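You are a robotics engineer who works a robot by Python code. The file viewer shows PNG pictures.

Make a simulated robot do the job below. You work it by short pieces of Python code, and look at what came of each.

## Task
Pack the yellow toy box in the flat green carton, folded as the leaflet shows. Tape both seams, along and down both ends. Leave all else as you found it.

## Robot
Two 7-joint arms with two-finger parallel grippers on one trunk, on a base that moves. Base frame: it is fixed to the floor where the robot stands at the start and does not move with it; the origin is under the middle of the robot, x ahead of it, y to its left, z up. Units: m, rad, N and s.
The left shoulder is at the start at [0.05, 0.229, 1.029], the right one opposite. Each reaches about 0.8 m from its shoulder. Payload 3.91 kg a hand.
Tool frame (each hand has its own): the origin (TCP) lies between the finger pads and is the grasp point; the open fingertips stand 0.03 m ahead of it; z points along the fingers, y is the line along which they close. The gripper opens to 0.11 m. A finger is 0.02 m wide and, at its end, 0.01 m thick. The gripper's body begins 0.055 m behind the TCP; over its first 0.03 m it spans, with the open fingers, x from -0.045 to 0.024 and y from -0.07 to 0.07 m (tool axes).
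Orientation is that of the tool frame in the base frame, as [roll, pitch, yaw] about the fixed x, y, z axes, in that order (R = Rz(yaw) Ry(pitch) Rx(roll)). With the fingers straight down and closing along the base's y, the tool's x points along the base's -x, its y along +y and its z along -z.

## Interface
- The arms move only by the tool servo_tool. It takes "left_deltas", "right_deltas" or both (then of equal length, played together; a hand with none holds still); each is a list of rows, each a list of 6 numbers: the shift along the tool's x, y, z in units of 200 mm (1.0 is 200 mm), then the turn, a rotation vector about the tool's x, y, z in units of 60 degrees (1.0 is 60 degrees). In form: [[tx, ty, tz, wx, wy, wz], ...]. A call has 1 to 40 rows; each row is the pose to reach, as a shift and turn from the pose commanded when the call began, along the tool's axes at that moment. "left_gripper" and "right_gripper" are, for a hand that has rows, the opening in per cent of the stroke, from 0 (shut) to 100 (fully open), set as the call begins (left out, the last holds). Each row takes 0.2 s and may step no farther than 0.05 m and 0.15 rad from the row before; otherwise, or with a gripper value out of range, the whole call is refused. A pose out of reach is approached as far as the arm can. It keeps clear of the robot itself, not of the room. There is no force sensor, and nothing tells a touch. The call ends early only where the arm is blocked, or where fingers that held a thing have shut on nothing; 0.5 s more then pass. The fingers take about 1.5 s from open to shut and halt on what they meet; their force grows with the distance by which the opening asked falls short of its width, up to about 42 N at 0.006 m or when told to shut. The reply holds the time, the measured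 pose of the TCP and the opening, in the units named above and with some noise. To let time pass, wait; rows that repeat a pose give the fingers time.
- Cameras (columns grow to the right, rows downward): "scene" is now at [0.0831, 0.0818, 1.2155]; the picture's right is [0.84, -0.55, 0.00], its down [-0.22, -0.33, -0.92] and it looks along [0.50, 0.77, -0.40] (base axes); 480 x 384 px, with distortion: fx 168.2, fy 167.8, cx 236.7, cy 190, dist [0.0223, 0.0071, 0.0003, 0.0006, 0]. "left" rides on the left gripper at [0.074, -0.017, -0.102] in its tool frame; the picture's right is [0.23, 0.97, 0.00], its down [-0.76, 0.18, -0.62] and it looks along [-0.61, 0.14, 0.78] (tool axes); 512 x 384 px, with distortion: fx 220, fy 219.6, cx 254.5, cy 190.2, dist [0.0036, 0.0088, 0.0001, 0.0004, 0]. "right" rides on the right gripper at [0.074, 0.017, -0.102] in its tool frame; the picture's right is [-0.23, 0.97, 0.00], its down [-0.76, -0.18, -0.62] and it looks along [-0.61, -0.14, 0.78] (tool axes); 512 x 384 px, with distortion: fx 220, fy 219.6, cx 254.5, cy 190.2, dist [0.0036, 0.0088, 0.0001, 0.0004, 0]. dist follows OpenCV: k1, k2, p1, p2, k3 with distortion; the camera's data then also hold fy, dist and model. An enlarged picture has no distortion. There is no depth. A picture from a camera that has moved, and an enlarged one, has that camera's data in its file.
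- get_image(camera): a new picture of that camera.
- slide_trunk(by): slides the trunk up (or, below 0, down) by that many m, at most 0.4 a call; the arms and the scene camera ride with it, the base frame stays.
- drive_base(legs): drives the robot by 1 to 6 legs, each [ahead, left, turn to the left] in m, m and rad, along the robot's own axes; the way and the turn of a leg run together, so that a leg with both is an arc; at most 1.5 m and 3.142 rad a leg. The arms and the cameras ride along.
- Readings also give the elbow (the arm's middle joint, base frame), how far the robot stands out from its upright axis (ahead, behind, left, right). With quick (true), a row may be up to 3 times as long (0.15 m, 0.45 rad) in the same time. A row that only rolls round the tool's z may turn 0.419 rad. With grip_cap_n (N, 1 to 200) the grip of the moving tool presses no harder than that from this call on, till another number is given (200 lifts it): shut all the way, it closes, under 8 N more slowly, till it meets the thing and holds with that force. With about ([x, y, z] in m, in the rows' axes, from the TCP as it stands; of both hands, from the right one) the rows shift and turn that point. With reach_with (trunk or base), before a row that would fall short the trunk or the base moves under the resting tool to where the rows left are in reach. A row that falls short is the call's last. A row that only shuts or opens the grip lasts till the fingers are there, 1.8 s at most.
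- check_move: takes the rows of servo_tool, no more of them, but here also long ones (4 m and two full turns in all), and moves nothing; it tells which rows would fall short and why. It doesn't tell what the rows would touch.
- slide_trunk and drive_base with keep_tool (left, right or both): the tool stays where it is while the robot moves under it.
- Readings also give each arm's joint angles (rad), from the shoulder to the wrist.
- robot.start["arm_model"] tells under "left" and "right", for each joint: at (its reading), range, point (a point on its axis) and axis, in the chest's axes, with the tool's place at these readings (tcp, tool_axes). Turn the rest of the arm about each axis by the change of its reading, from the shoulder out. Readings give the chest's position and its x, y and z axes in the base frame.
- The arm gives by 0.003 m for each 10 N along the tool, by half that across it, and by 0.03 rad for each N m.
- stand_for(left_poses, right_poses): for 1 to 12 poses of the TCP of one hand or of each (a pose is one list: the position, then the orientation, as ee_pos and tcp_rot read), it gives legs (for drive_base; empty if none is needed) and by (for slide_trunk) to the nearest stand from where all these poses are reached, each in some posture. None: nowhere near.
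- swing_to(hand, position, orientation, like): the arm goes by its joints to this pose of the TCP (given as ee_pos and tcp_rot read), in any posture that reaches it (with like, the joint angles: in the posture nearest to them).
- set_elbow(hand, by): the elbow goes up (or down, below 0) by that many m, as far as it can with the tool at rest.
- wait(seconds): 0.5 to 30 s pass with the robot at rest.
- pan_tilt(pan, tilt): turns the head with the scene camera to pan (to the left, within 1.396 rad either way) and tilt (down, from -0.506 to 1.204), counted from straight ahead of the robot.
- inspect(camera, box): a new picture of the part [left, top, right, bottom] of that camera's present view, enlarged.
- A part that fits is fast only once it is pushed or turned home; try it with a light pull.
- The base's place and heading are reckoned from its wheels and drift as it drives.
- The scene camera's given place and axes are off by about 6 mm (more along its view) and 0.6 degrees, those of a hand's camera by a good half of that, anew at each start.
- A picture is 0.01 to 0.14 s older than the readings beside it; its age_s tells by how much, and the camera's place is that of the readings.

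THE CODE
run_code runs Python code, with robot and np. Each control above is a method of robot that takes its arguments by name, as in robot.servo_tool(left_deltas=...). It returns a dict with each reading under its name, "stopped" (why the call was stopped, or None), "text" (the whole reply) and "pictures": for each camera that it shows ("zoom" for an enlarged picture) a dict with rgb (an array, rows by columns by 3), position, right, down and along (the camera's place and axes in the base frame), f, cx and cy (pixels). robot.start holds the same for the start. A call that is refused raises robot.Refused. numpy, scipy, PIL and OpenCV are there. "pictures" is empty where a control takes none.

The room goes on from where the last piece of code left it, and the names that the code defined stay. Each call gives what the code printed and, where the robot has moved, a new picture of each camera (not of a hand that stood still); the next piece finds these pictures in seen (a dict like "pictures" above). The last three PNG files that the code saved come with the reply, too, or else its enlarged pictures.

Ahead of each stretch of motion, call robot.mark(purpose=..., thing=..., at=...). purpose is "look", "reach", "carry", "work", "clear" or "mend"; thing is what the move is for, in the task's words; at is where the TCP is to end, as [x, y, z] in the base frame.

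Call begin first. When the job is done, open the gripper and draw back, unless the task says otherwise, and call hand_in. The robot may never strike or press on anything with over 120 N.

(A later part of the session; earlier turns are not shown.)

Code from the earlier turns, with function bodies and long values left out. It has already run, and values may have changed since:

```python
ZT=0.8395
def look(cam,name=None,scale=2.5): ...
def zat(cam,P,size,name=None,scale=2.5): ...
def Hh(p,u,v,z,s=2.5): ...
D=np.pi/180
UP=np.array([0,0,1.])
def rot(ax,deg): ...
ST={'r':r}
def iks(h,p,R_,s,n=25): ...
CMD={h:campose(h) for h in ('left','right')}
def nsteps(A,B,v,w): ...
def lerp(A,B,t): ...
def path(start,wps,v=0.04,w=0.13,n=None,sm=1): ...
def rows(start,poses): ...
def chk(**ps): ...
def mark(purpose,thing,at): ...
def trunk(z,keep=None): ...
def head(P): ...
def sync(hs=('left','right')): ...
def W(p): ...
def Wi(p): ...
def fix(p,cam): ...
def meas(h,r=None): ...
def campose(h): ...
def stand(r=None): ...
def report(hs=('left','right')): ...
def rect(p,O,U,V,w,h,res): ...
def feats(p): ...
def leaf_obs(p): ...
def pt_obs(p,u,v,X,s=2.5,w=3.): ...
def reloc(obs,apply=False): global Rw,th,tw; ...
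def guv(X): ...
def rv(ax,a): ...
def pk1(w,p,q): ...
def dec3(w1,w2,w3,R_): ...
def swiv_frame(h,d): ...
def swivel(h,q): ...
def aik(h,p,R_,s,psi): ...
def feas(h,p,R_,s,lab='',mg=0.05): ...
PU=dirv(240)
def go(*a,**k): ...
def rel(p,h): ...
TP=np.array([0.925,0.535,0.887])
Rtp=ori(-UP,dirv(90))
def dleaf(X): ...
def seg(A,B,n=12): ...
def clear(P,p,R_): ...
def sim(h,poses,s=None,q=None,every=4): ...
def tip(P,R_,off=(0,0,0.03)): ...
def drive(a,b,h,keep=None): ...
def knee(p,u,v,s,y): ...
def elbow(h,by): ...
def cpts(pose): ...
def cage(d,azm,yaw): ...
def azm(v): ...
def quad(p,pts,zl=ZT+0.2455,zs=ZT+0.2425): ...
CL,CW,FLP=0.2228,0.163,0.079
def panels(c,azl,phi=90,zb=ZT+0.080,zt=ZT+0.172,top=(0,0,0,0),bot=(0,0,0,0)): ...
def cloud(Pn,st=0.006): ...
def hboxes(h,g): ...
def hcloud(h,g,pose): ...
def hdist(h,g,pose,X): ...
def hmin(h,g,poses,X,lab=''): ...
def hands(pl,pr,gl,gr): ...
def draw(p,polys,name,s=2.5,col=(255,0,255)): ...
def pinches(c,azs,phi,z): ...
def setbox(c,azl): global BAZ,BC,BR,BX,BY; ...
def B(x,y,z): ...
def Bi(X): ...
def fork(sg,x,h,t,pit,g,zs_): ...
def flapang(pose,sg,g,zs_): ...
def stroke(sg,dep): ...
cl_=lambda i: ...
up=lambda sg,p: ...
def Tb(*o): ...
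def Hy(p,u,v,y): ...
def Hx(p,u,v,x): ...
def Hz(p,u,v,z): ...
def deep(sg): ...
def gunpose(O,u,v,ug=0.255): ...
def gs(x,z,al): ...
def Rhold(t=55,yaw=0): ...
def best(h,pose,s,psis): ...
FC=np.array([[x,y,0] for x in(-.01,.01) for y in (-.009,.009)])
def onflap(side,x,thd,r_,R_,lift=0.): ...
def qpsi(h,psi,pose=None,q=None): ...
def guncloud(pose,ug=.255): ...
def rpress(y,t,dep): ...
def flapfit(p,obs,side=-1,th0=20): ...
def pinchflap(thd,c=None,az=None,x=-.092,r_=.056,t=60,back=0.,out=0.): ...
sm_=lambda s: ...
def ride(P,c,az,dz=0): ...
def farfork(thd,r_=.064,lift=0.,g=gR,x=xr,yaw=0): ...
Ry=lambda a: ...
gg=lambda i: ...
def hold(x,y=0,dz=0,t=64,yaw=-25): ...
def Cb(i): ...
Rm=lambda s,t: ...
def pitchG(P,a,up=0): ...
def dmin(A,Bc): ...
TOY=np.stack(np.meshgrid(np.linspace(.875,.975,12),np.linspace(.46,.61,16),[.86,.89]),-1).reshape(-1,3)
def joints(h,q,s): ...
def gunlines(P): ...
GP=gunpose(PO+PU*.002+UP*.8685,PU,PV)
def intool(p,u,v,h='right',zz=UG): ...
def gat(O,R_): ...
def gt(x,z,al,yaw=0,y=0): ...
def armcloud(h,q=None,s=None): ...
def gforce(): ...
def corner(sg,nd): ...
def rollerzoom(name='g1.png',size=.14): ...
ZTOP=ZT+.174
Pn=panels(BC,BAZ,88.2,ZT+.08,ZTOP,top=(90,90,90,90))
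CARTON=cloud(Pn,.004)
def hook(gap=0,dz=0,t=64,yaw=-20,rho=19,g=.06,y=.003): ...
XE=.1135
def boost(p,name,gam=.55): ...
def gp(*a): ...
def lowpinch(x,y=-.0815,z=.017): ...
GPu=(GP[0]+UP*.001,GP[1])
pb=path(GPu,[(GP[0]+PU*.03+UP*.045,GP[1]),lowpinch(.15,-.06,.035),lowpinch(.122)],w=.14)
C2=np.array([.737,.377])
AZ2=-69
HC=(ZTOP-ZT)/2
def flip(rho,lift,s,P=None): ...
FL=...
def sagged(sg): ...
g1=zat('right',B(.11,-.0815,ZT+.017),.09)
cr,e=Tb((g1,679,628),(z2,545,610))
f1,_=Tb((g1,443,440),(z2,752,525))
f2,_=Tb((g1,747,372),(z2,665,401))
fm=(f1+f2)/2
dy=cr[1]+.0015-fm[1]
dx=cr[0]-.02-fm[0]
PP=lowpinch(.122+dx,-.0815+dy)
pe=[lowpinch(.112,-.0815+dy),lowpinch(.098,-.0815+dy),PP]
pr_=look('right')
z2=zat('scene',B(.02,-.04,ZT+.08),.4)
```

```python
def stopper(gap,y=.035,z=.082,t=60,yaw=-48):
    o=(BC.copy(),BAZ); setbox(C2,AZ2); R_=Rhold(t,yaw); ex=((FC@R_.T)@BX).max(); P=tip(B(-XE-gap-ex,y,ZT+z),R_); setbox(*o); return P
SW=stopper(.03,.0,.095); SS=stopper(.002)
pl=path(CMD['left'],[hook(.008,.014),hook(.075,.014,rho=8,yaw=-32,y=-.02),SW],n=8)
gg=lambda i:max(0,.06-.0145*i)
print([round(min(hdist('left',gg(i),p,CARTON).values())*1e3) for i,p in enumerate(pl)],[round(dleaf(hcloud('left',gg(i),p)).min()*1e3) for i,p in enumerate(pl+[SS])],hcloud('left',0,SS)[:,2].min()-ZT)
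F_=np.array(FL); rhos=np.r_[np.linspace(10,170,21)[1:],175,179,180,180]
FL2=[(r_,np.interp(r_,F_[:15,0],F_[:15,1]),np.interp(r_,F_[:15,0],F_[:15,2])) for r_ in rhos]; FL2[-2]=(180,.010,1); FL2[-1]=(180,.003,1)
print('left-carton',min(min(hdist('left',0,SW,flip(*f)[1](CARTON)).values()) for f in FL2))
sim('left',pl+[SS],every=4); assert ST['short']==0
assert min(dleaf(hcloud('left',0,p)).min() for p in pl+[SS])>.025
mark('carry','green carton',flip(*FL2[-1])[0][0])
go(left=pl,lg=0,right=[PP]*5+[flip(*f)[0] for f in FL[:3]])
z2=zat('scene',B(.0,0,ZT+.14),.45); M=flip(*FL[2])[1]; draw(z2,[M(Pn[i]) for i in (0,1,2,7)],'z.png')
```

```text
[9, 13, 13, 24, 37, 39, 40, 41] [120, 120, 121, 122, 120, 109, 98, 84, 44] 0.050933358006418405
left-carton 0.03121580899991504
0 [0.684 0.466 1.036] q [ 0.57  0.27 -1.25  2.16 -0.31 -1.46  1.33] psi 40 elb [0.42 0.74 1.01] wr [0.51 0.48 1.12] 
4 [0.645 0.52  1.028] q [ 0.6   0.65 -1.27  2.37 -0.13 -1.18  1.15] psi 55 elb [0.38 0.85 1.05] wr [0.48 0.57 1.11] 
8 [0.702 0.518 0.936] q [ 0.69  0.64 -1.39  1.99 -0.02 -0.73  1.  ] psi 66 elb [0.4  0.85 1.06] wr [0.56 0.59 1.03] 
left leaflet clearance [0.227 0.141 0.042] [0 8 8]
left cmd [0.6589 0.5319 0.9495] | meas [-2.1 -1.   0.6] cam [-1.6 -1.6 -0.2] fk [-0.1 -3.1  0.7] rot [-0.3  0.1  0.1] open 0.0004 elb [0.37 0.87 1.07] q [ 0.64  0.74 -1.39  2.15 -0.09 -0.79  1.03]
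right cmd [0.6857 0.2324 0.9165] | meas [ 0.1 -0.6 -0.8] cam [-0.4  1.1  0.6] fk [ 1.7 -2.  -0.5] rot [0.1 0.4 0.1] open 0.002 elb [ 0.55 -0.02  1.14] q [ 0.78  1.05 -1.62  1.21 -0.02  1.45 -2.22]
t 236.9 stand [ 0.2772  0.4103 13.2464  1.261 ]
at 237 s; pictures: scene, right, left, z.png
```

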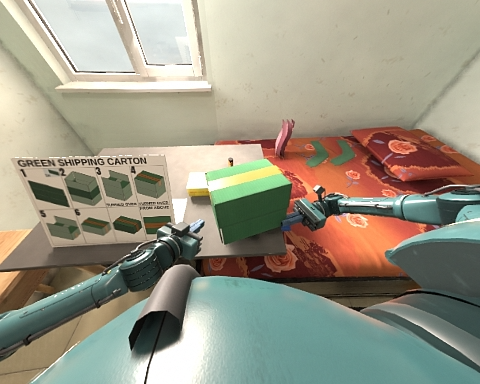

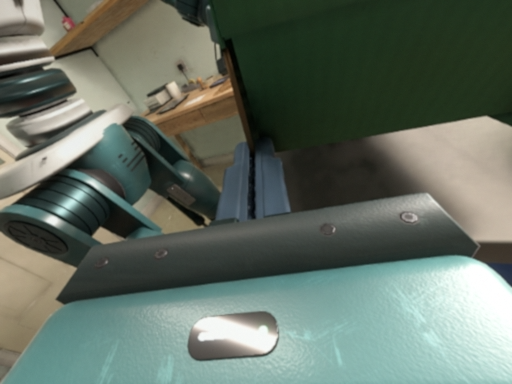

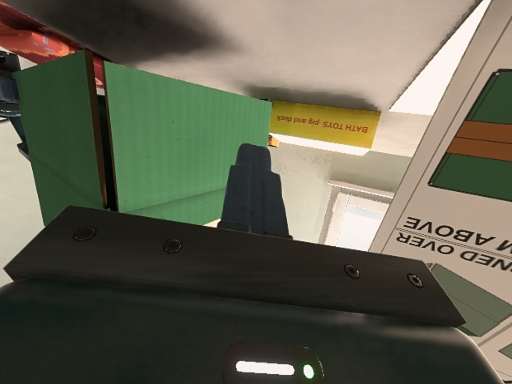

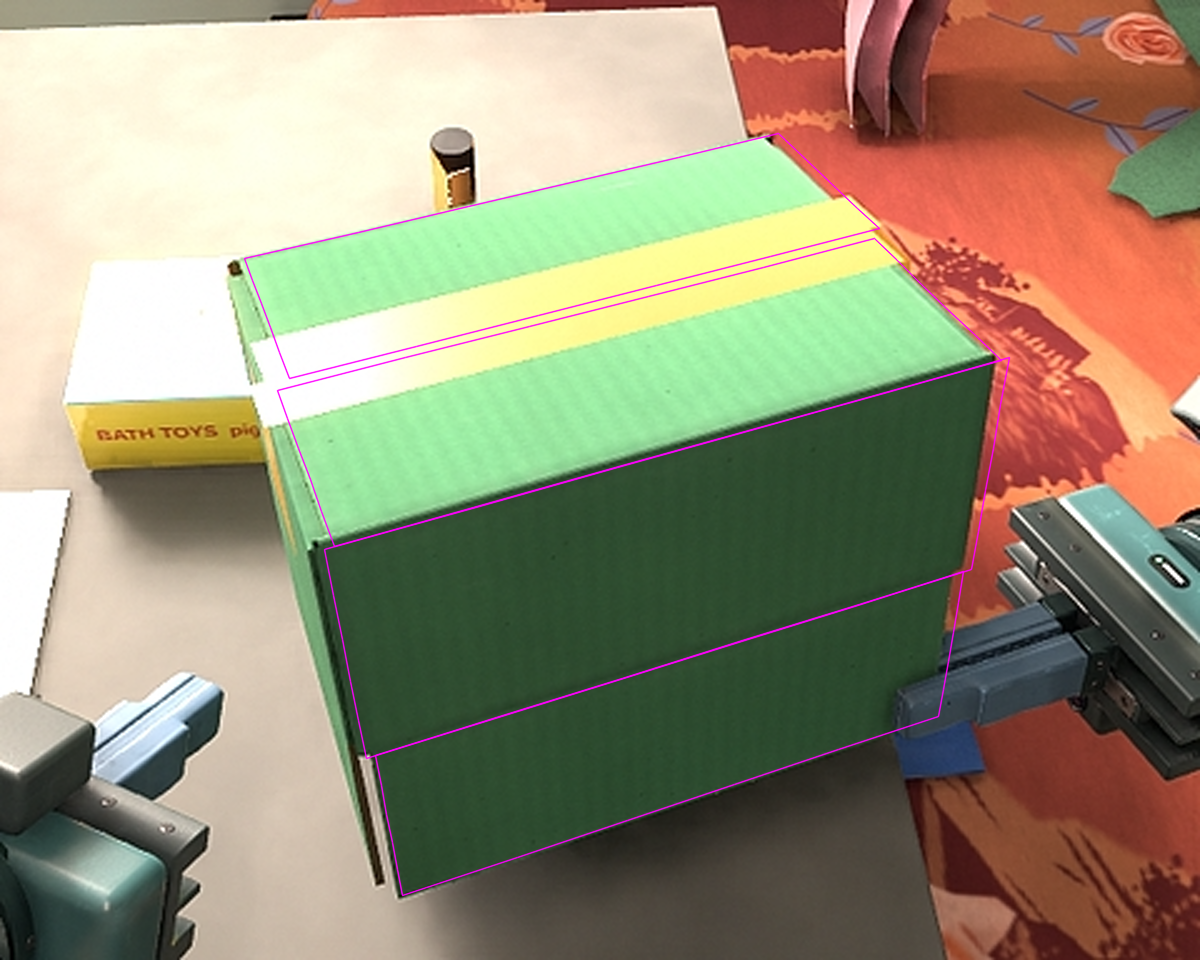

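```python
pfl=[flip(*f)[0] for f in FL2]
sim('right',pfl,every=40); assert ST['short']==0
chk(right=pfl)
go(right=pfl)
P2=panels(C2,AZ2,91.8,ZT+.0015,ZT+.0945,top=(0,22,0,0),bot=(90,90,90,90))
z2=zat('scene',np.r_[C2,ZT+.1],.45); draw(z2,P2[[0,1,4,7,9,10]],'z.png'); pl_=look('left'); draw(pl_,P2[[0,9]],'l.png'); pr_=look('right'); draw(pr_,P2[[3,6]],'r.png')
```

```text
0 [0.68  0.231 0.938] q [ 0.82  1.12 -1.64  1.34 -0.02  1.4  -2.07] psi 117 elb [ 0.55 -0.04  1.16] wr [0.73 0.05 0.94] 
23 [0.853 0.3   1.   ] q [ 1.17  0.51 -1.93  0.38  0.24  1.84  1.02] psi 118 elb [0.66 0.13 1.14] wr [0.92 0.12 1.  ] 
right leaflet clearance [0.448 0.441 0.285] [23 23 19]
right every row is in reach
right cmd [0.8526 0.3001 0.9995] | meas [ 1.7 -0.3 -0.7] cam [ 1.3  0.8 -0.3] fk [ 2.8 -3.1 -1.3] rot [ 0.1 -0.   0. ] open 0.002 elb [0.65 0.15 1.13] q [ 1.14  0.44 -1.92  0.22  0.26  1.92  1.04]
t 242.0 stand [ 0.2772  0.4103 13.2464  1.2609]
at 242 s; pictures: scene, right, z.png, l.png, r.png
```

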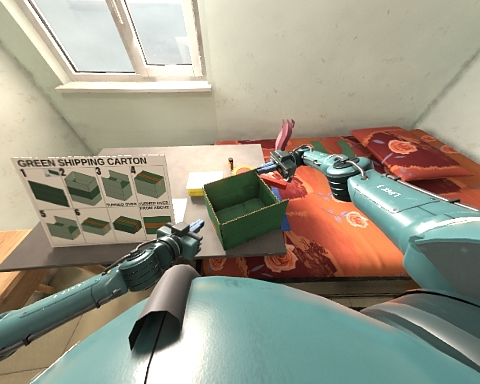

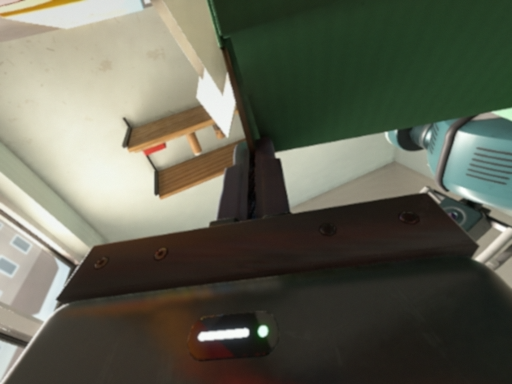

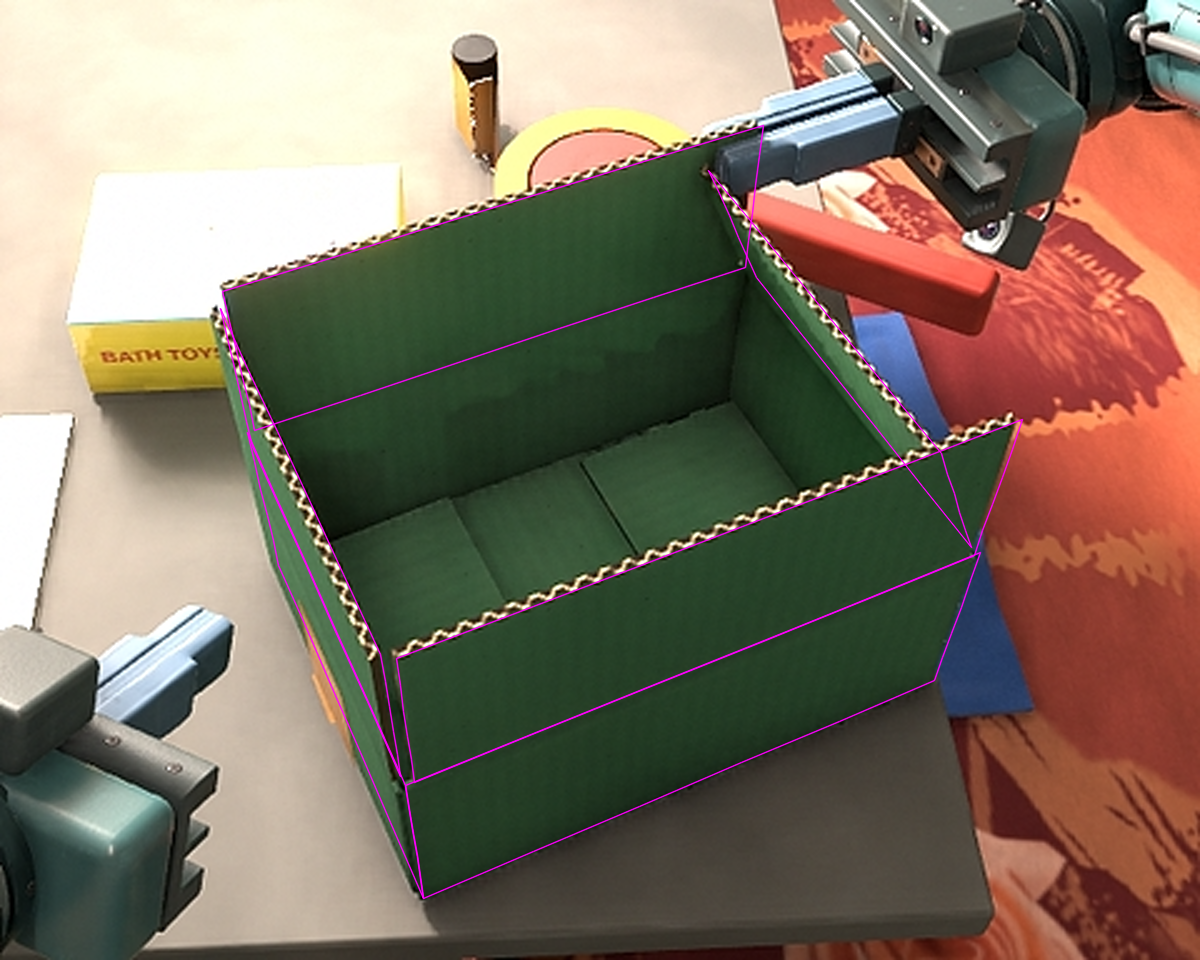

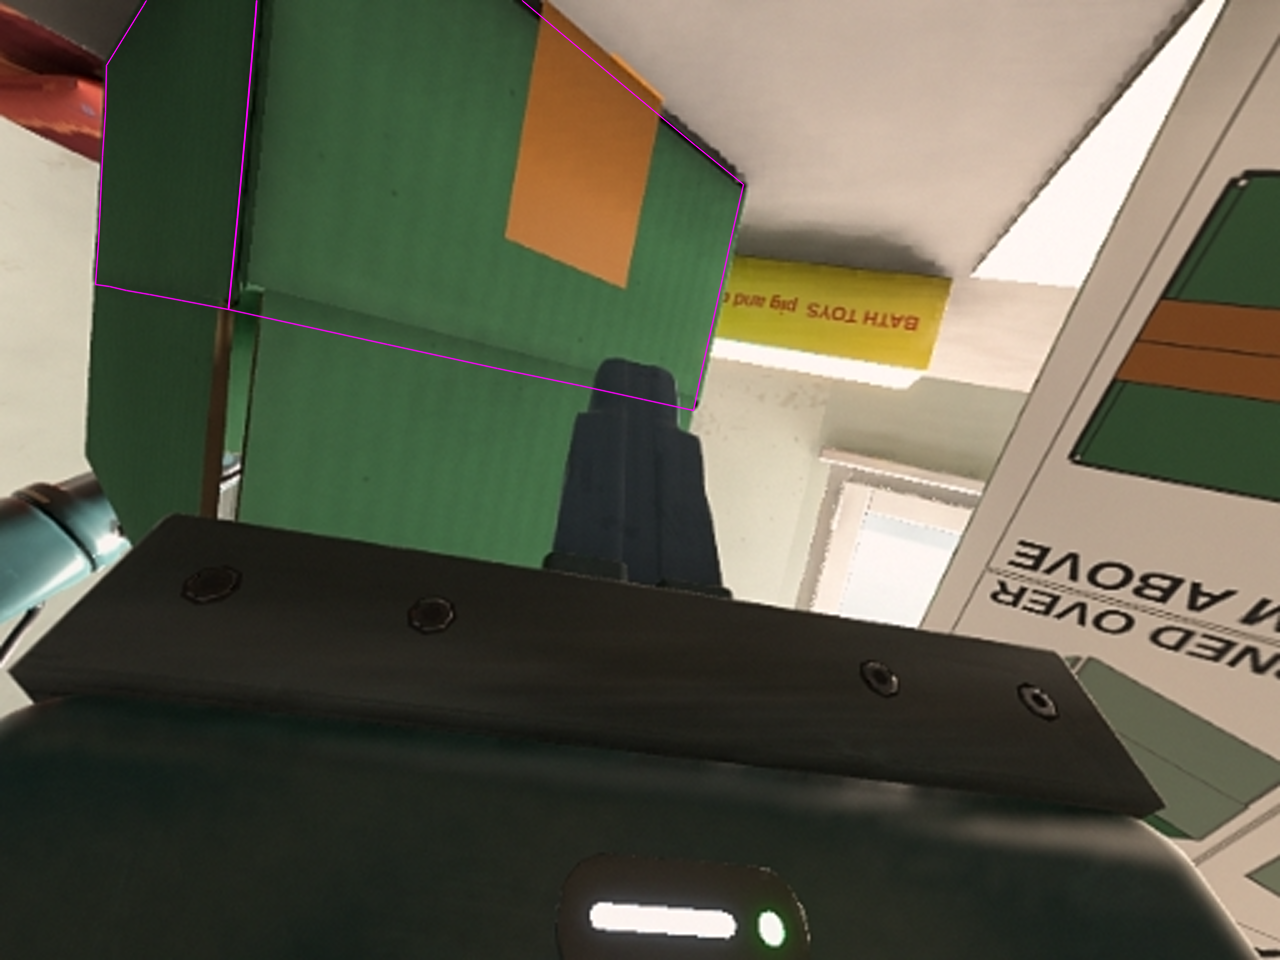

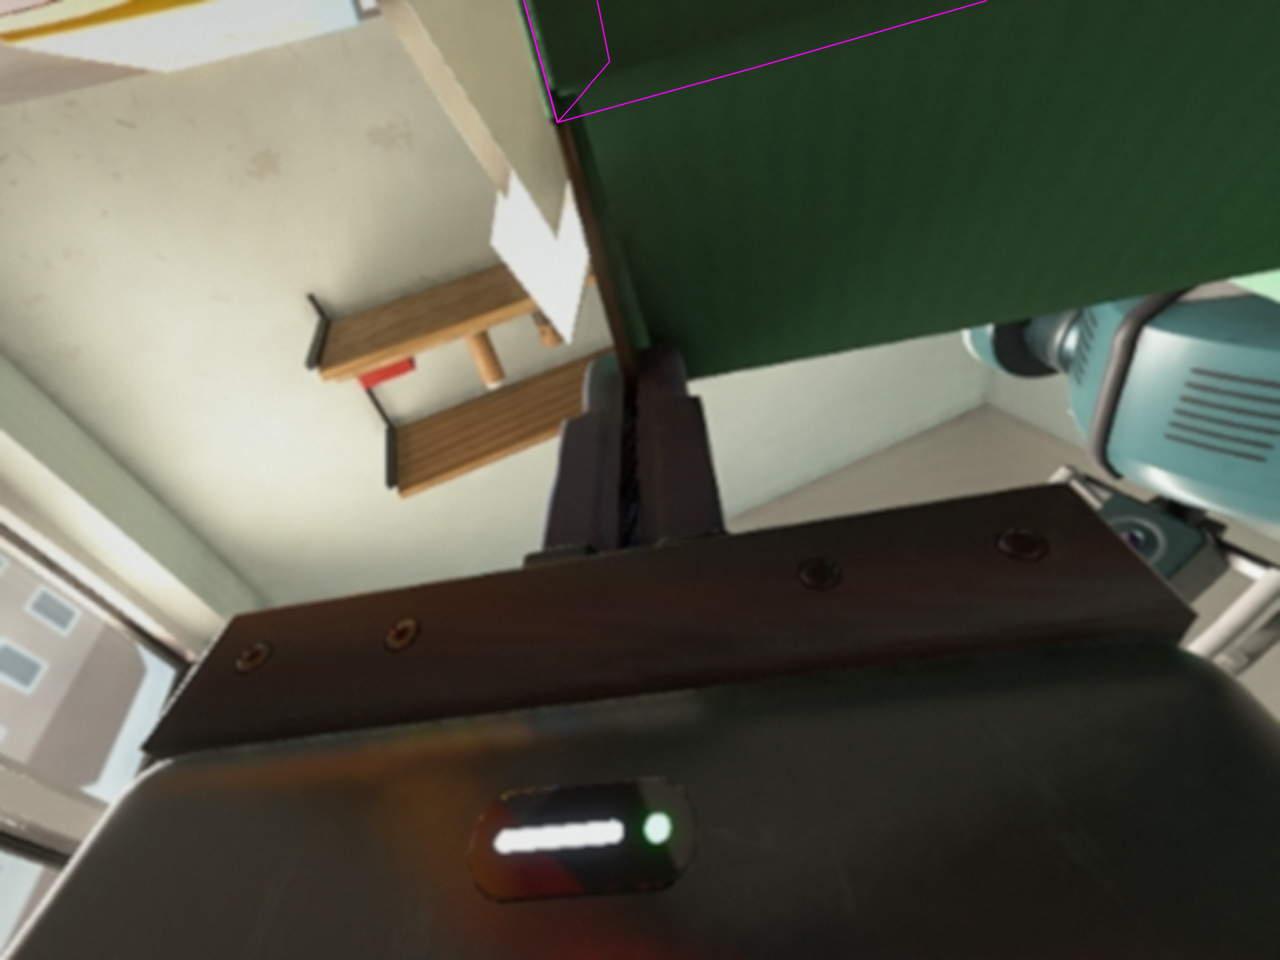

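```python
setbox(C2,AZ2); setbox(B(-.0012,0,0),AZ2); C2=BC[:2].copy(); ZH=ZT+.0945; ZTOP=ZT+.096; PH=91.8
SS=stopper(.002,.04,.08)
R0=(CMD['right'][0]-UP*.0015,CMD['right'][1])
pr=[(R0[0]+UP*.014+BX*.002,R0[1]),(R0[0]+UP*.036+BX*.004,rot(BY,5)@R0[1])]
print(pr[-1][1][:,2]); sim('right',pr); assert ST['short']==0
mark('clear','green carton',pr[-1][0])
go(left=path(CMD['left'],[SS],n=3),right=[R0],quiet=True)
go(right=[R0],rg=.016,quiet=True)
go(right=pr)
def carton(top,c=None,az=None): return panels(BC if c is None else c,BAZ if az is None else az,PH,ZT+.0015,ZH,top=top,bot=(90,90,90,90))
P2=carton((0,0,0,0))
z2=zat('scene',np.r_[C2,ZT+.1]+[.05,.03,0],.5); draw(z2,P2[[0,1,4,7,9,10]],'z.png'); pl_=look('left'); draw(pl_,P2[[0,9]],'l.png')
print(TP,Rtp)
for s in ([.277,.41,17,1.18],[.277,.41,22,1.16],[.28,.43,22,1.16],[.277,.41,26,1.16],[.277,.41,30,1.18]):
    o=[]
    for lab,h,P,ps in (('toy','right',(TP,Rtp),range(90,180,10)),('toyup','right',(TP+UP*.06,Rtp),range(90,180,10)),('pick','right',GP,range(70,130,10)),('start','right',gs(-.13,ZTOP-.05,10),range(100,160,10)),('end','right',gs(.126,ZTOP-.058,-61),range(80,130,10)),('cut','right',gs(.126,ZTOP-.058,-39),range(70,130,10)),('hold','left',hold(.06),[35,40,45])):
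        m,ps_,q=best(h,P,s,ps); o.append((lab,round(float(m),2),ps_,None if q is None else q[[1,3,5]].round(2).tolist()))
    print(s,o)
```

```text
[-0.357   0.93    0.0872]
0 [0.853 0.298 1.012] q [ 1.21  0.56 -1.94  0.47  0.24  1.8   1.03] psi 118 elb [0.66 0.11 1.16] wr [0.92 0.12 1.01] 
1 [0.854 0.296 1.034] q [ 1.21  0.58 -1.9   0.5   0.29  1.83  1.06] psi 116 elb [0.66 0.11 1.16] wr [0.92 0.12 1.02] 
right leaflet clearance [0.464 0.448 0.286] [0 0 1]
right cmd [0.854  0.2964 1.034 ] | meas [ 1.2  0.4 -1.3] cam [-0.2 -1.3 -0.2] fk [ 2.4 -3.  -1. ] rot [-0.2  0.2 -0.1] open 0.0163 elb [0.66 0.12 1.16] q [ 1.22  0.55 -1.98  0.45  0.35  1.86  1.05]
t 244.5 stand [ 0.2772  0.4103 13.2464  1.2604]
[0.925 0.535 0.887] [[ 0.  1. -0.]
 [ 1. -0. -0.]
 [ 0.  0. -1.]]
[0.277, 0.41, 17, 1.18] [('toy', -1.0, 0, None), ('toyup', -1.0, 0, None), ('pick', 0.62, 100, [1.03, 1.1, 0.9]), ('start', 0.38, 120, [0.01, 1.41, 1.62]), ('end', 0.02, 120, [1.02, 0.51, 1.99]), ('cut', 0.35, 100, [1.22, 1.26, 1.62]), ('hold', 0.13, 45, [-0.27, 1.53, -1.48])]
[0.277, 0.41, 22, 1.16] [('toy', -1.0, 0, None), ('toyup', 0.34, 90, [0.02, 0.38, 1.53]), ('pick', 0.51, 110, [1.21, 1.24, 0.9]), ('start', 0.46, 130, [0.07, 1.47, 1.55]), ('end', 0.06, 120, [1.2, 0.67, 1.95]), ('cut', 0.29, 90, [1.38, 1.32, 1.72]), ('hold', 0.05, 45, [-0.35, 1.5, -1.45])]
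[0.28, 0.43, 22, 1.16] [('toy', 0.49, 90, [0.12, 0.53, 1.44]), ('toyup', 0.54, 110, [0.14, 0.61, 1.43]), ('pick', 0.45, 120, [1.25, 1.22, 0.99]), ('start', 0.47, 130, [0.13, 1.56, 1.53]), ('end', -0.02, 120, [1.19, 0.56, 2.03]), ('cut', 0.25, 90, [1.4, 1.29, 1.75]), ('hold', -0.01, 45, [-0.41, 1.44, -1.46])]
[0.277, 0.41, 26, 1.16] [('toy', 0.55, 90, [0.19, 0.58, 1.44]), ('toyup', 0.59, 110, [0.21, 0.66, 1.42]), ('pick', 0.4, 120, [1.31, 1.29, 0.96]), ('start', 0.47, 130, [0.15, 1.55, 1.54]), ('end', 0.06, 110, [1.35, 0.74, 1.95]), ('cut', 0.2, 80, [1.53, 1.36, 1.8]), ('hold', -0.0, 45, [-0.4, 1.46, -1.41])]
[0.277, 0.41, 30, 1.18] [('toy', 0.67, 100, [0.34, 0.74, 1.34]), ('toyup', 0.62, 110, [0.35, 0.82, 1.36]), ('pick', -0.43, 70, [2.3, 1.25, 0.92]), ('start', 0.52, 130, [0.23, 1.65, 1.48]), ('end', 0.07, 110, [1.47, 0.77, 1.93]), ('cut', 0.31, 90, [1.71, 1.42, 1.7]), ('hold', -0.04, 45, [-0.45, 1.38, -1.33])]
at 245 s; pictures: scene, right, left, z.png, l.png
```

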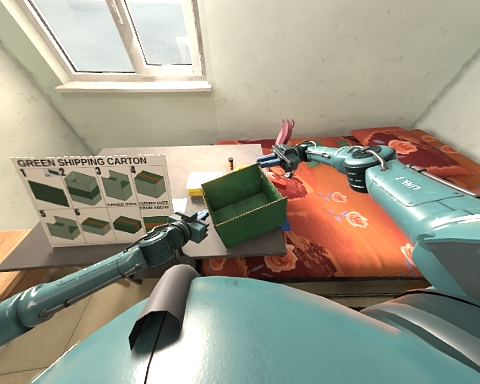

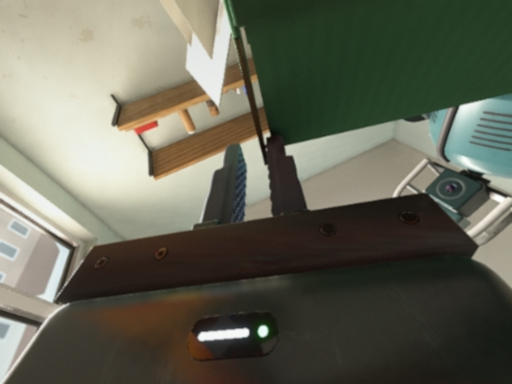

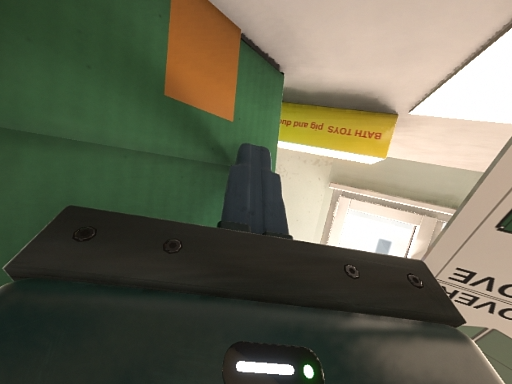

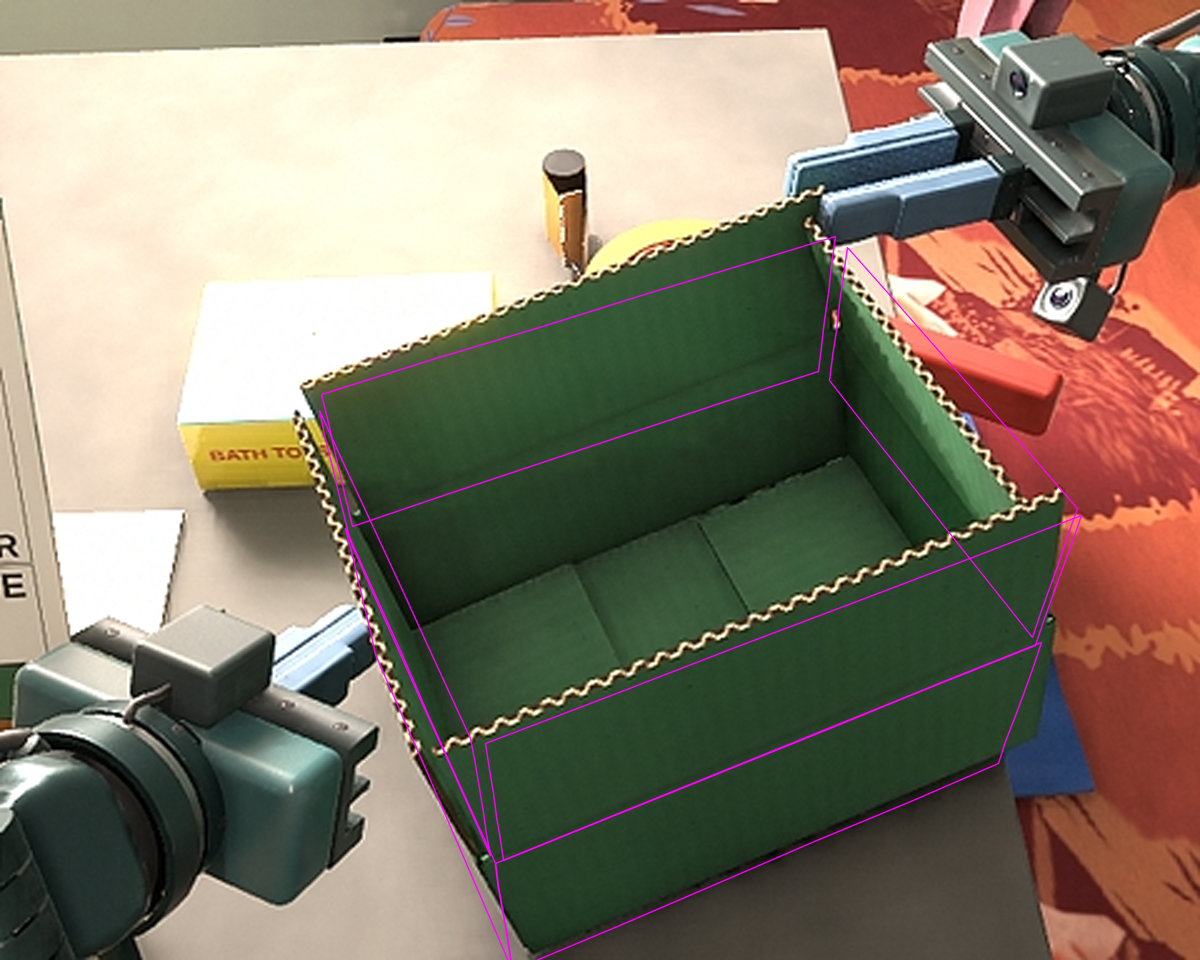

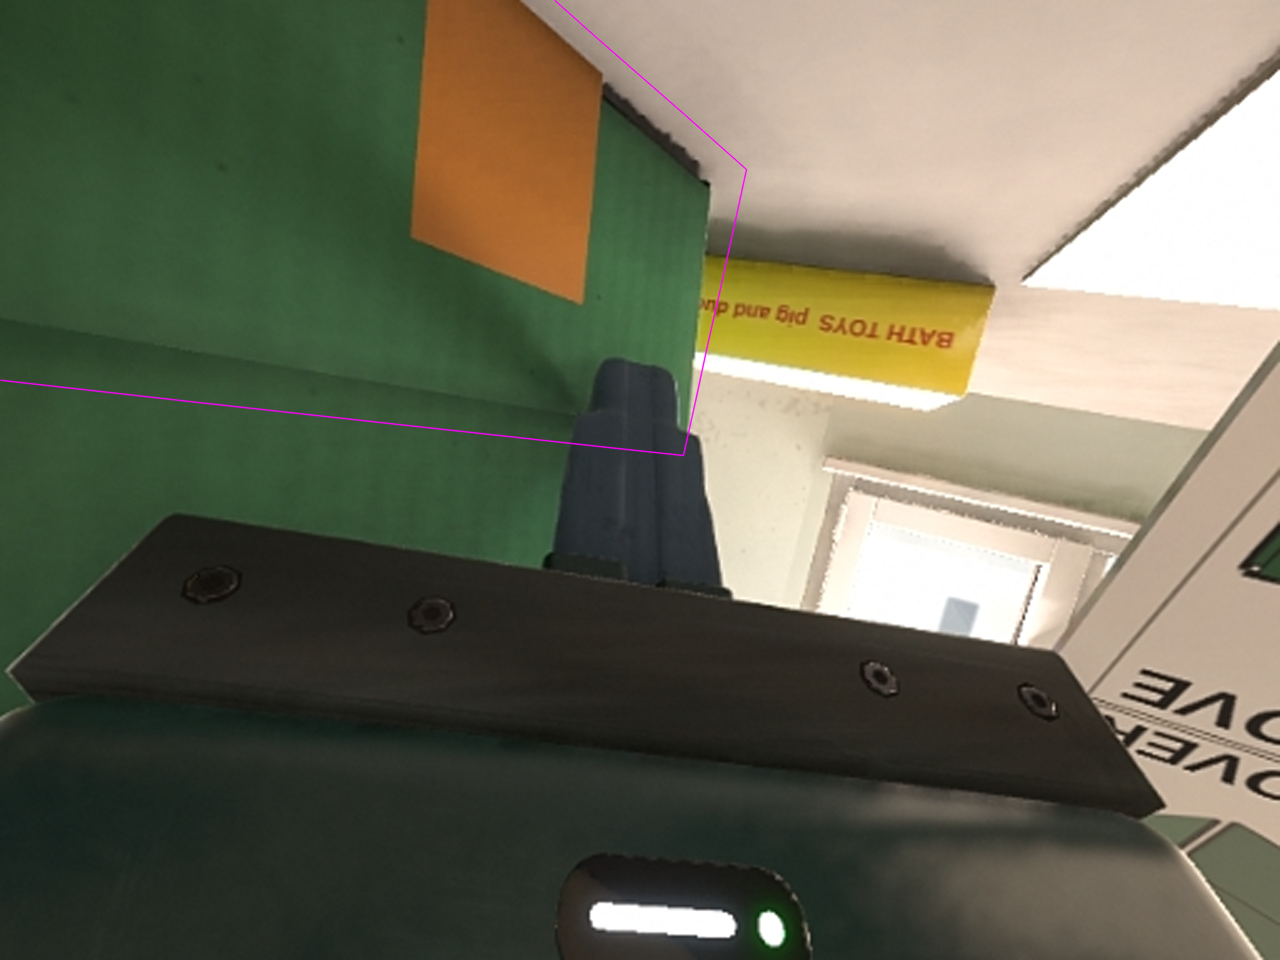

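```python
T0=CMD['right'][0]+CMD['right'][1]@[0,0,.03]; print(Bi(T0)-[0,0,ZT]); Rr=CMD['right'][1]
pr=[tip(T0+BX*dx+UP*dz,rot(UP,yw)@rot(BY,pt)@Rr) for dx,dz,yw,pt in ((.004,-.013,-2,-3),(.010,-.026,-5,-6),(.021,-.028,-10,-9),(.036,-.028,-16,-12))]
sim('right',pr,every=1); assert ST['short']==0
mark('mend','green carton',pr[-1][0])
go(right=pr)
z2=zat('scene',np.r_[C2,ZT+.1]+[.05,.03,0],.5); draw(z2,P2[[0,1,4,7,9,10]],'z.png'); pl_=look('left'); draw(pl_,P2[[0,9]],'l.png')
```

```text
[0.0885 0.0803 0.1971]
0 [0.854 0.292 1.023] q [ 1.24  0.61 -2.    0.56  0.32  1.76  1.02] psi 121 elb [0.66 0.1  1.17] wr [0.92 0.11 1.02] 
1 [0.855 0.286 1.011] q [ 1.25  0.66 -2.02  0.64  0.31  1.66  0.99] psi 122 elb [0.65 0.08 1.17] wr [0.91 0.1  1.01] 
2 [0.857 0.275 1.011] q [ 1.3   0.77 -2.03  0.81  0.29  1.51  0.97] psi 121 elb [0.64 0.05 1.19] wr [0.89 0.09 1.02] 
3 [0.859 0.261 1.012] q [ 1.34  0.87 -2.05  0.96  0.28  1.35  0.97] psi 121 elb [0.63 0.03 1.2 ] wr [0.88 0.07 1.04] 
right leaflet clearance [0.48  0.459 0.292] [0 0 0]
right cmd [0.8588 0.261  1.0123] | meas [ 0.6 -1.2  0.6] cam [-2.2 -1.   2.5] fk [ 0.8 -3.6  0.1] rot [ 0.   0.1 -0. ] open 0.0163 elb [0.63 0.03 1.2 ] q [ 1.33  0.87 -2.03  0.94  0.27  1.37  0.98]
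t 245.9 stand [ 0.2772  0.4103 13.2464  1.2605]
at 246 s; pictures: scene, right, z.png, l.png
```

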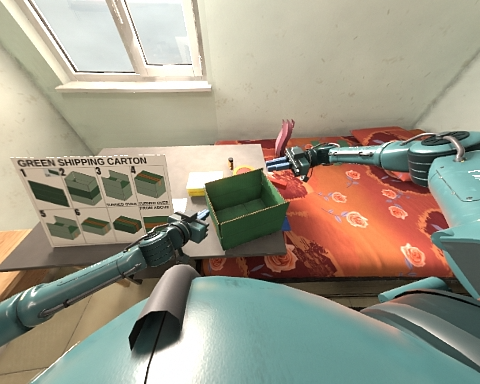

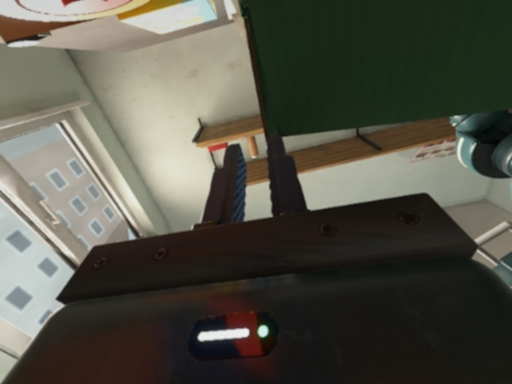

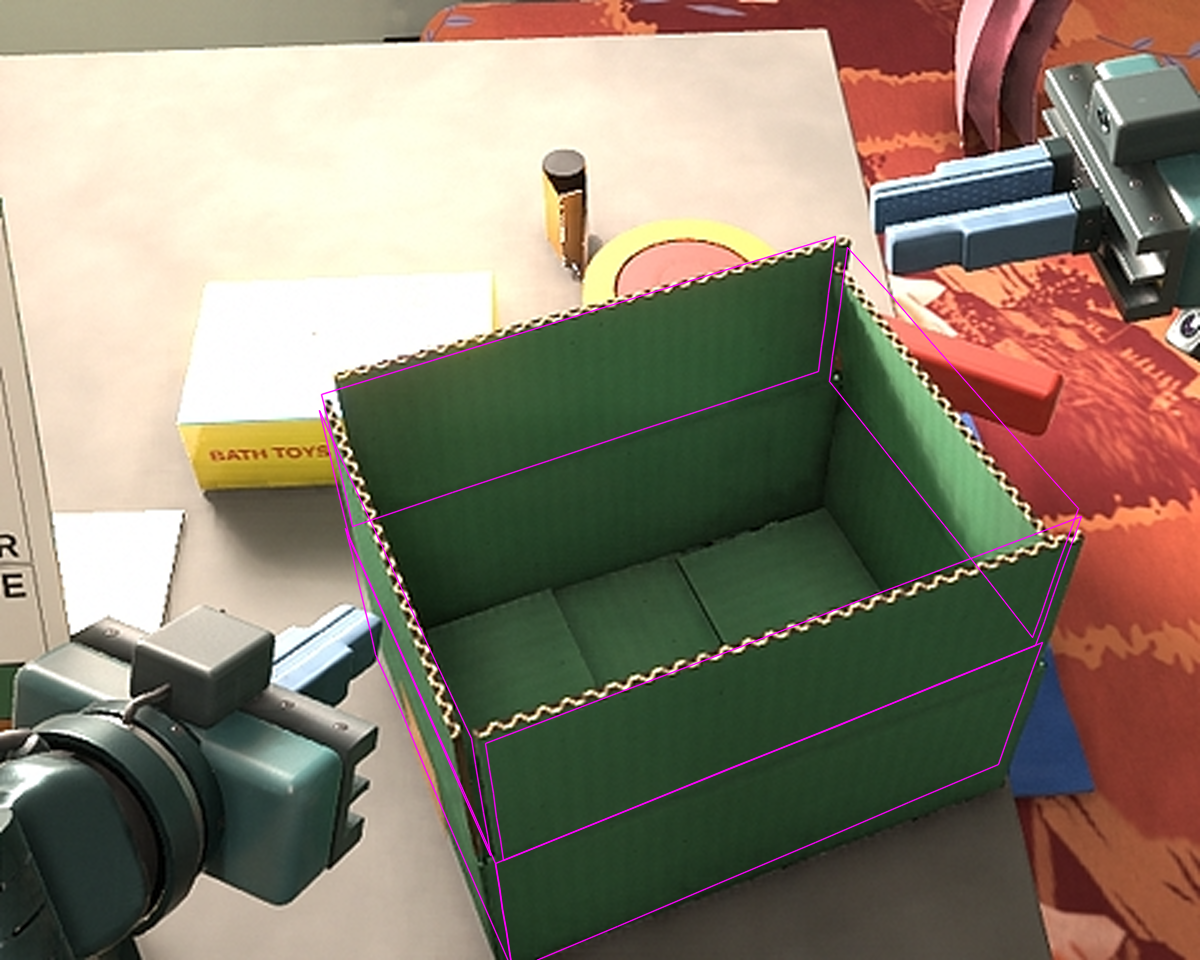

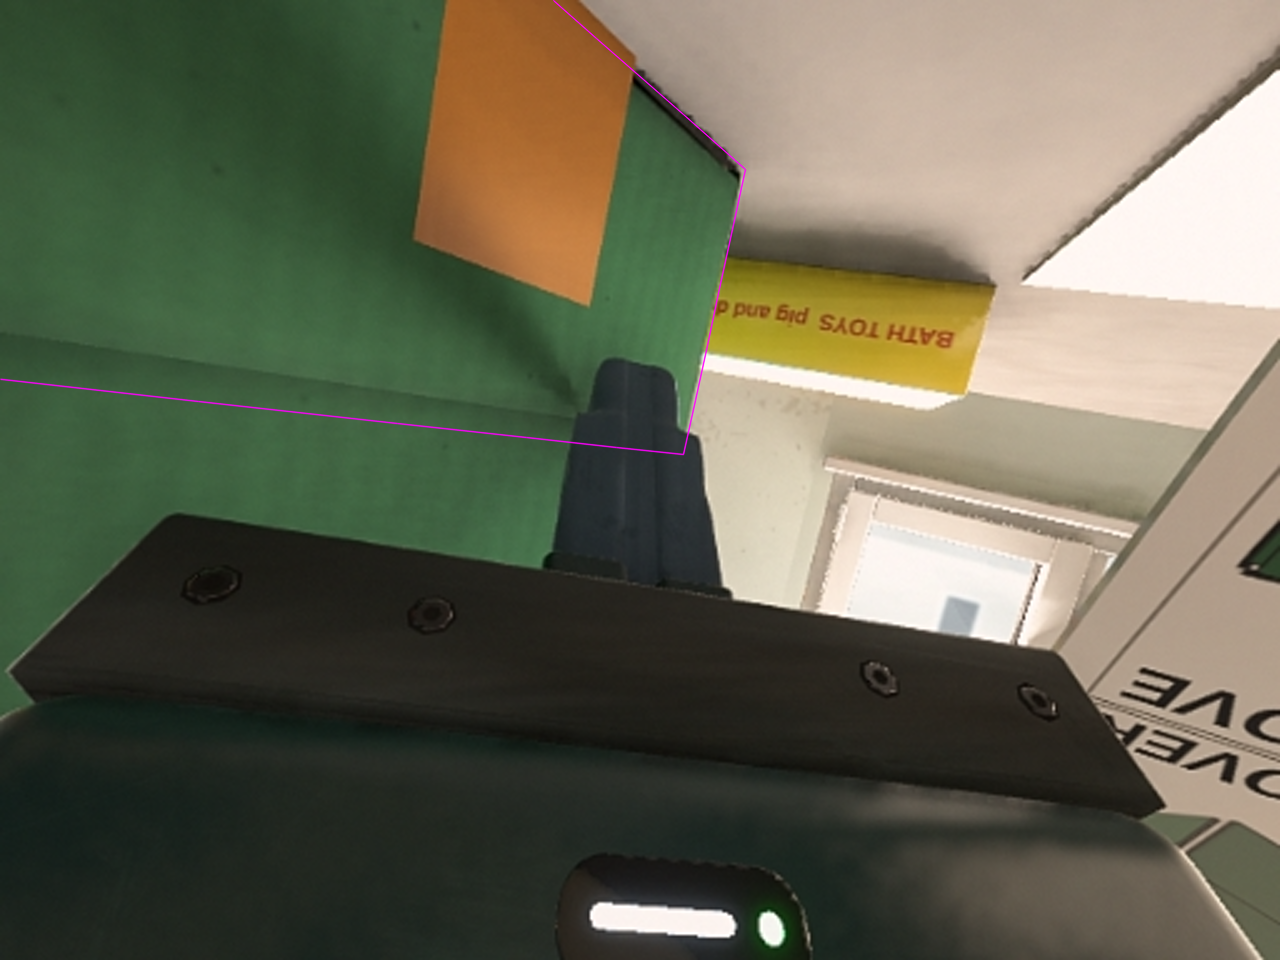

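```python
def fitbox(p,cs,z=None):
    "top corners of the long flaps: far-left, far-right, near-right, near-left"
    X=np.array([Hh(p,u,v,ZH+FLP if z is None else z) for u,v in cs]); l=(X[1]-X[0]+X[2]-X[3])/2; w=(X[0]-X[3]+X[1]-X[2])/2
    print('centre',X.mean(0)[:2],'az',azm(l),'phi',azm(w)-azm(l),'len',np.linalg.norm(l),np.linalg.norm(w)); return X.mean(0),azm(l)
c,az=fitbox(z2,[(336,378),(850,241),(1081,535),(476,738)]); setbox(c,az); ZS=ZH-.0035
print('corners',[B(sx*.1135,-.083,0)[:2].round(3) for sx in (-1,1)],'gun-leaflet',[round(dleaf(guncloud(gs(-.130,ZTOP-d,a))).min(),3) for d,a in ((.05,8),(.05,12))])
print('toy',[Hh(z2,u,v,ZT+.05)[:2].round(4) for u,v in ((179,424),(205,283),(492,272))])
S0=stand(); S1=np.array([S0[0],S0[1],26,1.17]); S2=np.array([S0[0],S0[1],14,1.17])
def via(P,sa,sb):
    "the pose at stand sb that rides to P at stand sa"
    Q=rot(UP,sb[2]-sa[2]); return np.array([sb[0],sb[1],sb[3]])+Q@(P[0]-[sa[0],sa[1],sa[3]]),Q@P[1]
CARTON=cloud(carton((0,8,0,-4)),.005)
for t in (70,80):
    print('--- t',t)
    PRE=pinchflap(0,t=t,x=-.158); Lp=via(PRE,S2,S0)
    pl=path(CMD['left'],[(CMD['left'][0]-BX*.02-BY*.03+UP*.02,CMD['left'][1]),Lp],n=14)
    hmin('left',.026,pl[1:],CARTON); q=sim('left',pl,every=20)
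    pq=path(PRE,[pinchflap(0,t=t)],n=4)+[pinchflap(a,t=t) for a in np.linspace(7,64,9)]
    q=sim('left',pq,s=S2,q=q,every=4); print('hand-leaf',min(dleaf(hcloud('left',.003,p)).min() for p in pq),'at S1',dleaf(hcloud('left',.026,via(PRE,S2,S1))).min(),'low',min(hcloud('left',.003,p)[:,2].min() for p in pq)-ZT)
Ra=via((TP+UP*.055,Rtp),S1,S0)
pa=path(CMD['right'],[(CMD['right'][0]+[.025,.02,.06],lerp(CMD['right'],Ra,.35)[1]),Ra],w=.14); print(len(pa))
hmin('right',.11,pa,CARTON); q=sim('right',pa,every=5)
```

```text
centre [0.7361 0.3768] az -71.73405055044536 phi 91.37052254387615 len 0.21458184120475526 0.165274150726659
corners [array([0.622, 0.459]), array([0.693, 0.243])] gun-leaflet [np.float64(0.024), np.float64(0.02)]
toy [array([0.875 , 0.6081]), array([0.9751, 0.6098]), array([0.9752, 0.4596])]
--- t 70
 left {'f+': (20, 6), 'f-': (8, 5), 'F+': (44, 5), 'F-': (25, 0), 'body': (33, 0), 'side': (70, 0), 'wrist': (79, 0), 'cam': (106, 0)}
0 [0.688 0.526 0.945] q [ 0.7   0.69 -1.4   2.05 -0.03 -0.75  1.02] psi 68 elb [0.39 0.86 1.07] wr [0.54 0.6  1.04] 
13 [0.61  0.497 1.083] q [ 1.72  0.83 -2.18  2.23  0.69  0.13  0.62] psi 110 elb [0.44 0.91 1.28] wr [0.56 0.67 1.15] 
left leaflet clearance [0.286 0.155 0.055] [0 0 0]
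0 [0.614 0.486 0.992] q [ 1.67  0.79 -2.11  2.21  0.71  0.08  0.61] psi 107 elb [0.44 0.9  1.18] wr [0.56 0.66 1.06] 
4 [0.637 0.441 0.992] q [ 1.63  0.62 -2.04  2.1   0.83  0.06  0.67] psi 106 elb [0.49 0.87 1.18] wr [0.59 0.61 1.06] 
8 [0.662 0.449 0.981] q [ 1.85  0.4  -2.39  1.87  0.93  0.56  1.18] psi 129 elb [0.52 0.82 1.24] wr [0.64 0.63 1.03] 
12 [0.679 0.455 0.959] q [ 1.78  0.27 -2.51  1.63  0.93  0.91  1.66] psi 137 elb [0.54 0.79 1.22] wr [0.68 0.64 0.99] 
left leaflet clearance [0.227 0.01  0.031] [12 12 12]
hand-leaf 0.008094444058766515 at S1 0.12174873048913995 low 0.06394577737574281
--- t 80
 left {'f+': (21, 6), 'f-': (8, 5), 'F+': (45, 5), 'F-': (26, 0), 'body': (34, 0), 'side': (71, 0), 'wrist': (80, 0), 'cam': (106, 0)}
0 [0.688 0.526 0.945] q [ 0.7   0.69 -1.4   2.06 -0.03 -0.75  1.02] psi 68 elb [0.39 0.86 1.07] wr [0.54 0.6  1.04] 
13 [0.61  0.497 1.083] q [ 1.37  0.93 -1.89  2.18  0.3   0.21  0.84] psi 98 elb [0.41 0.92 1.21] wr [0.55 0.68 1.12] 
left leaflet clearance [0.286 0.156 0.056] [0 0 0]
0 [0.614 0.486 0.992] q [ 1.34  0.88 -1.85  2.17  0.32  0.16  0.83] psi 96 elb [0.42 0.91 1.12] wr [0.56 0.66 1.02] 
4 [0.637 0.441 0.992] q [ 1.32  0.7  -1.81  2.08  0.41  0.1   0.9 ] psi 93 elb [0.46 0.88 1.1 ] wr [0.58 0.62 1.02] 
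8 [0.662 0.449 0.981] q [ 1.48  0.62 -2.01  1.9   0.61  0.37  1.27] psi 104 elb [0.48 0.87 1.14] wr [0.62 0.63 1.01] 
12 [0.679 0.455 0.959] q [ 1.52  0.51 -2.15  1.73  0.73  0.62  1.67] psi 113 elb [0.51 0.84 1.14] wr [0.65 0.64 0.97] 
left leaflet clearance [0.224 0.029 0.044] [12 12 12]
hand-leaf 0.023639961910762536 at S1 0.11866765176393013 low 0.059391830427440895
21
 right {'f+': (10, 0), 'f-': (43, 17), 'F+': (35, 0), 'F-': (50, 20), 'body': (89, 20), 'side': (120, 20), 'wrist': (135, 20), 'cam': (130, 0)}
0 [0.862 0.264 1.02 ] q [ 1.35  0.81 -2.02  0.85  0.21  1.47  0.93] psi 120 elb [0.64 0.04 1.2 ] wr [0.9  0.08 1.05] 
4 [0.876 0.275 1.053] q [ 1.34  0.43 -2.03  0.16  0.03  2.01  0.64] psi 121 elb [0.68 0.15 1.19] wr [0.96 0.12 1.11] SHORT 0.002
5 [0.879 0.277 1.061] q [ 1.39  0.43 -2.09  0.21 -0.    2.01  0.54] psi 123 elb [0.68 0.15 1.2 ] wr [0.97 0.13 1.13] SHORT 0.009
6 [0.883 0.281 1.068] q [ 1.45  0.41 -2.19  0.24  0.    2.01  0.43] psi 127 elb [0.68 0.16 1.21] wr [0.98 0.14 1.15] SHORT 0.015
right leaflet clearance [0.424 0.42  0.305] [4 6 6]
at 246 s; pictures: none, as the robot has not moved
```

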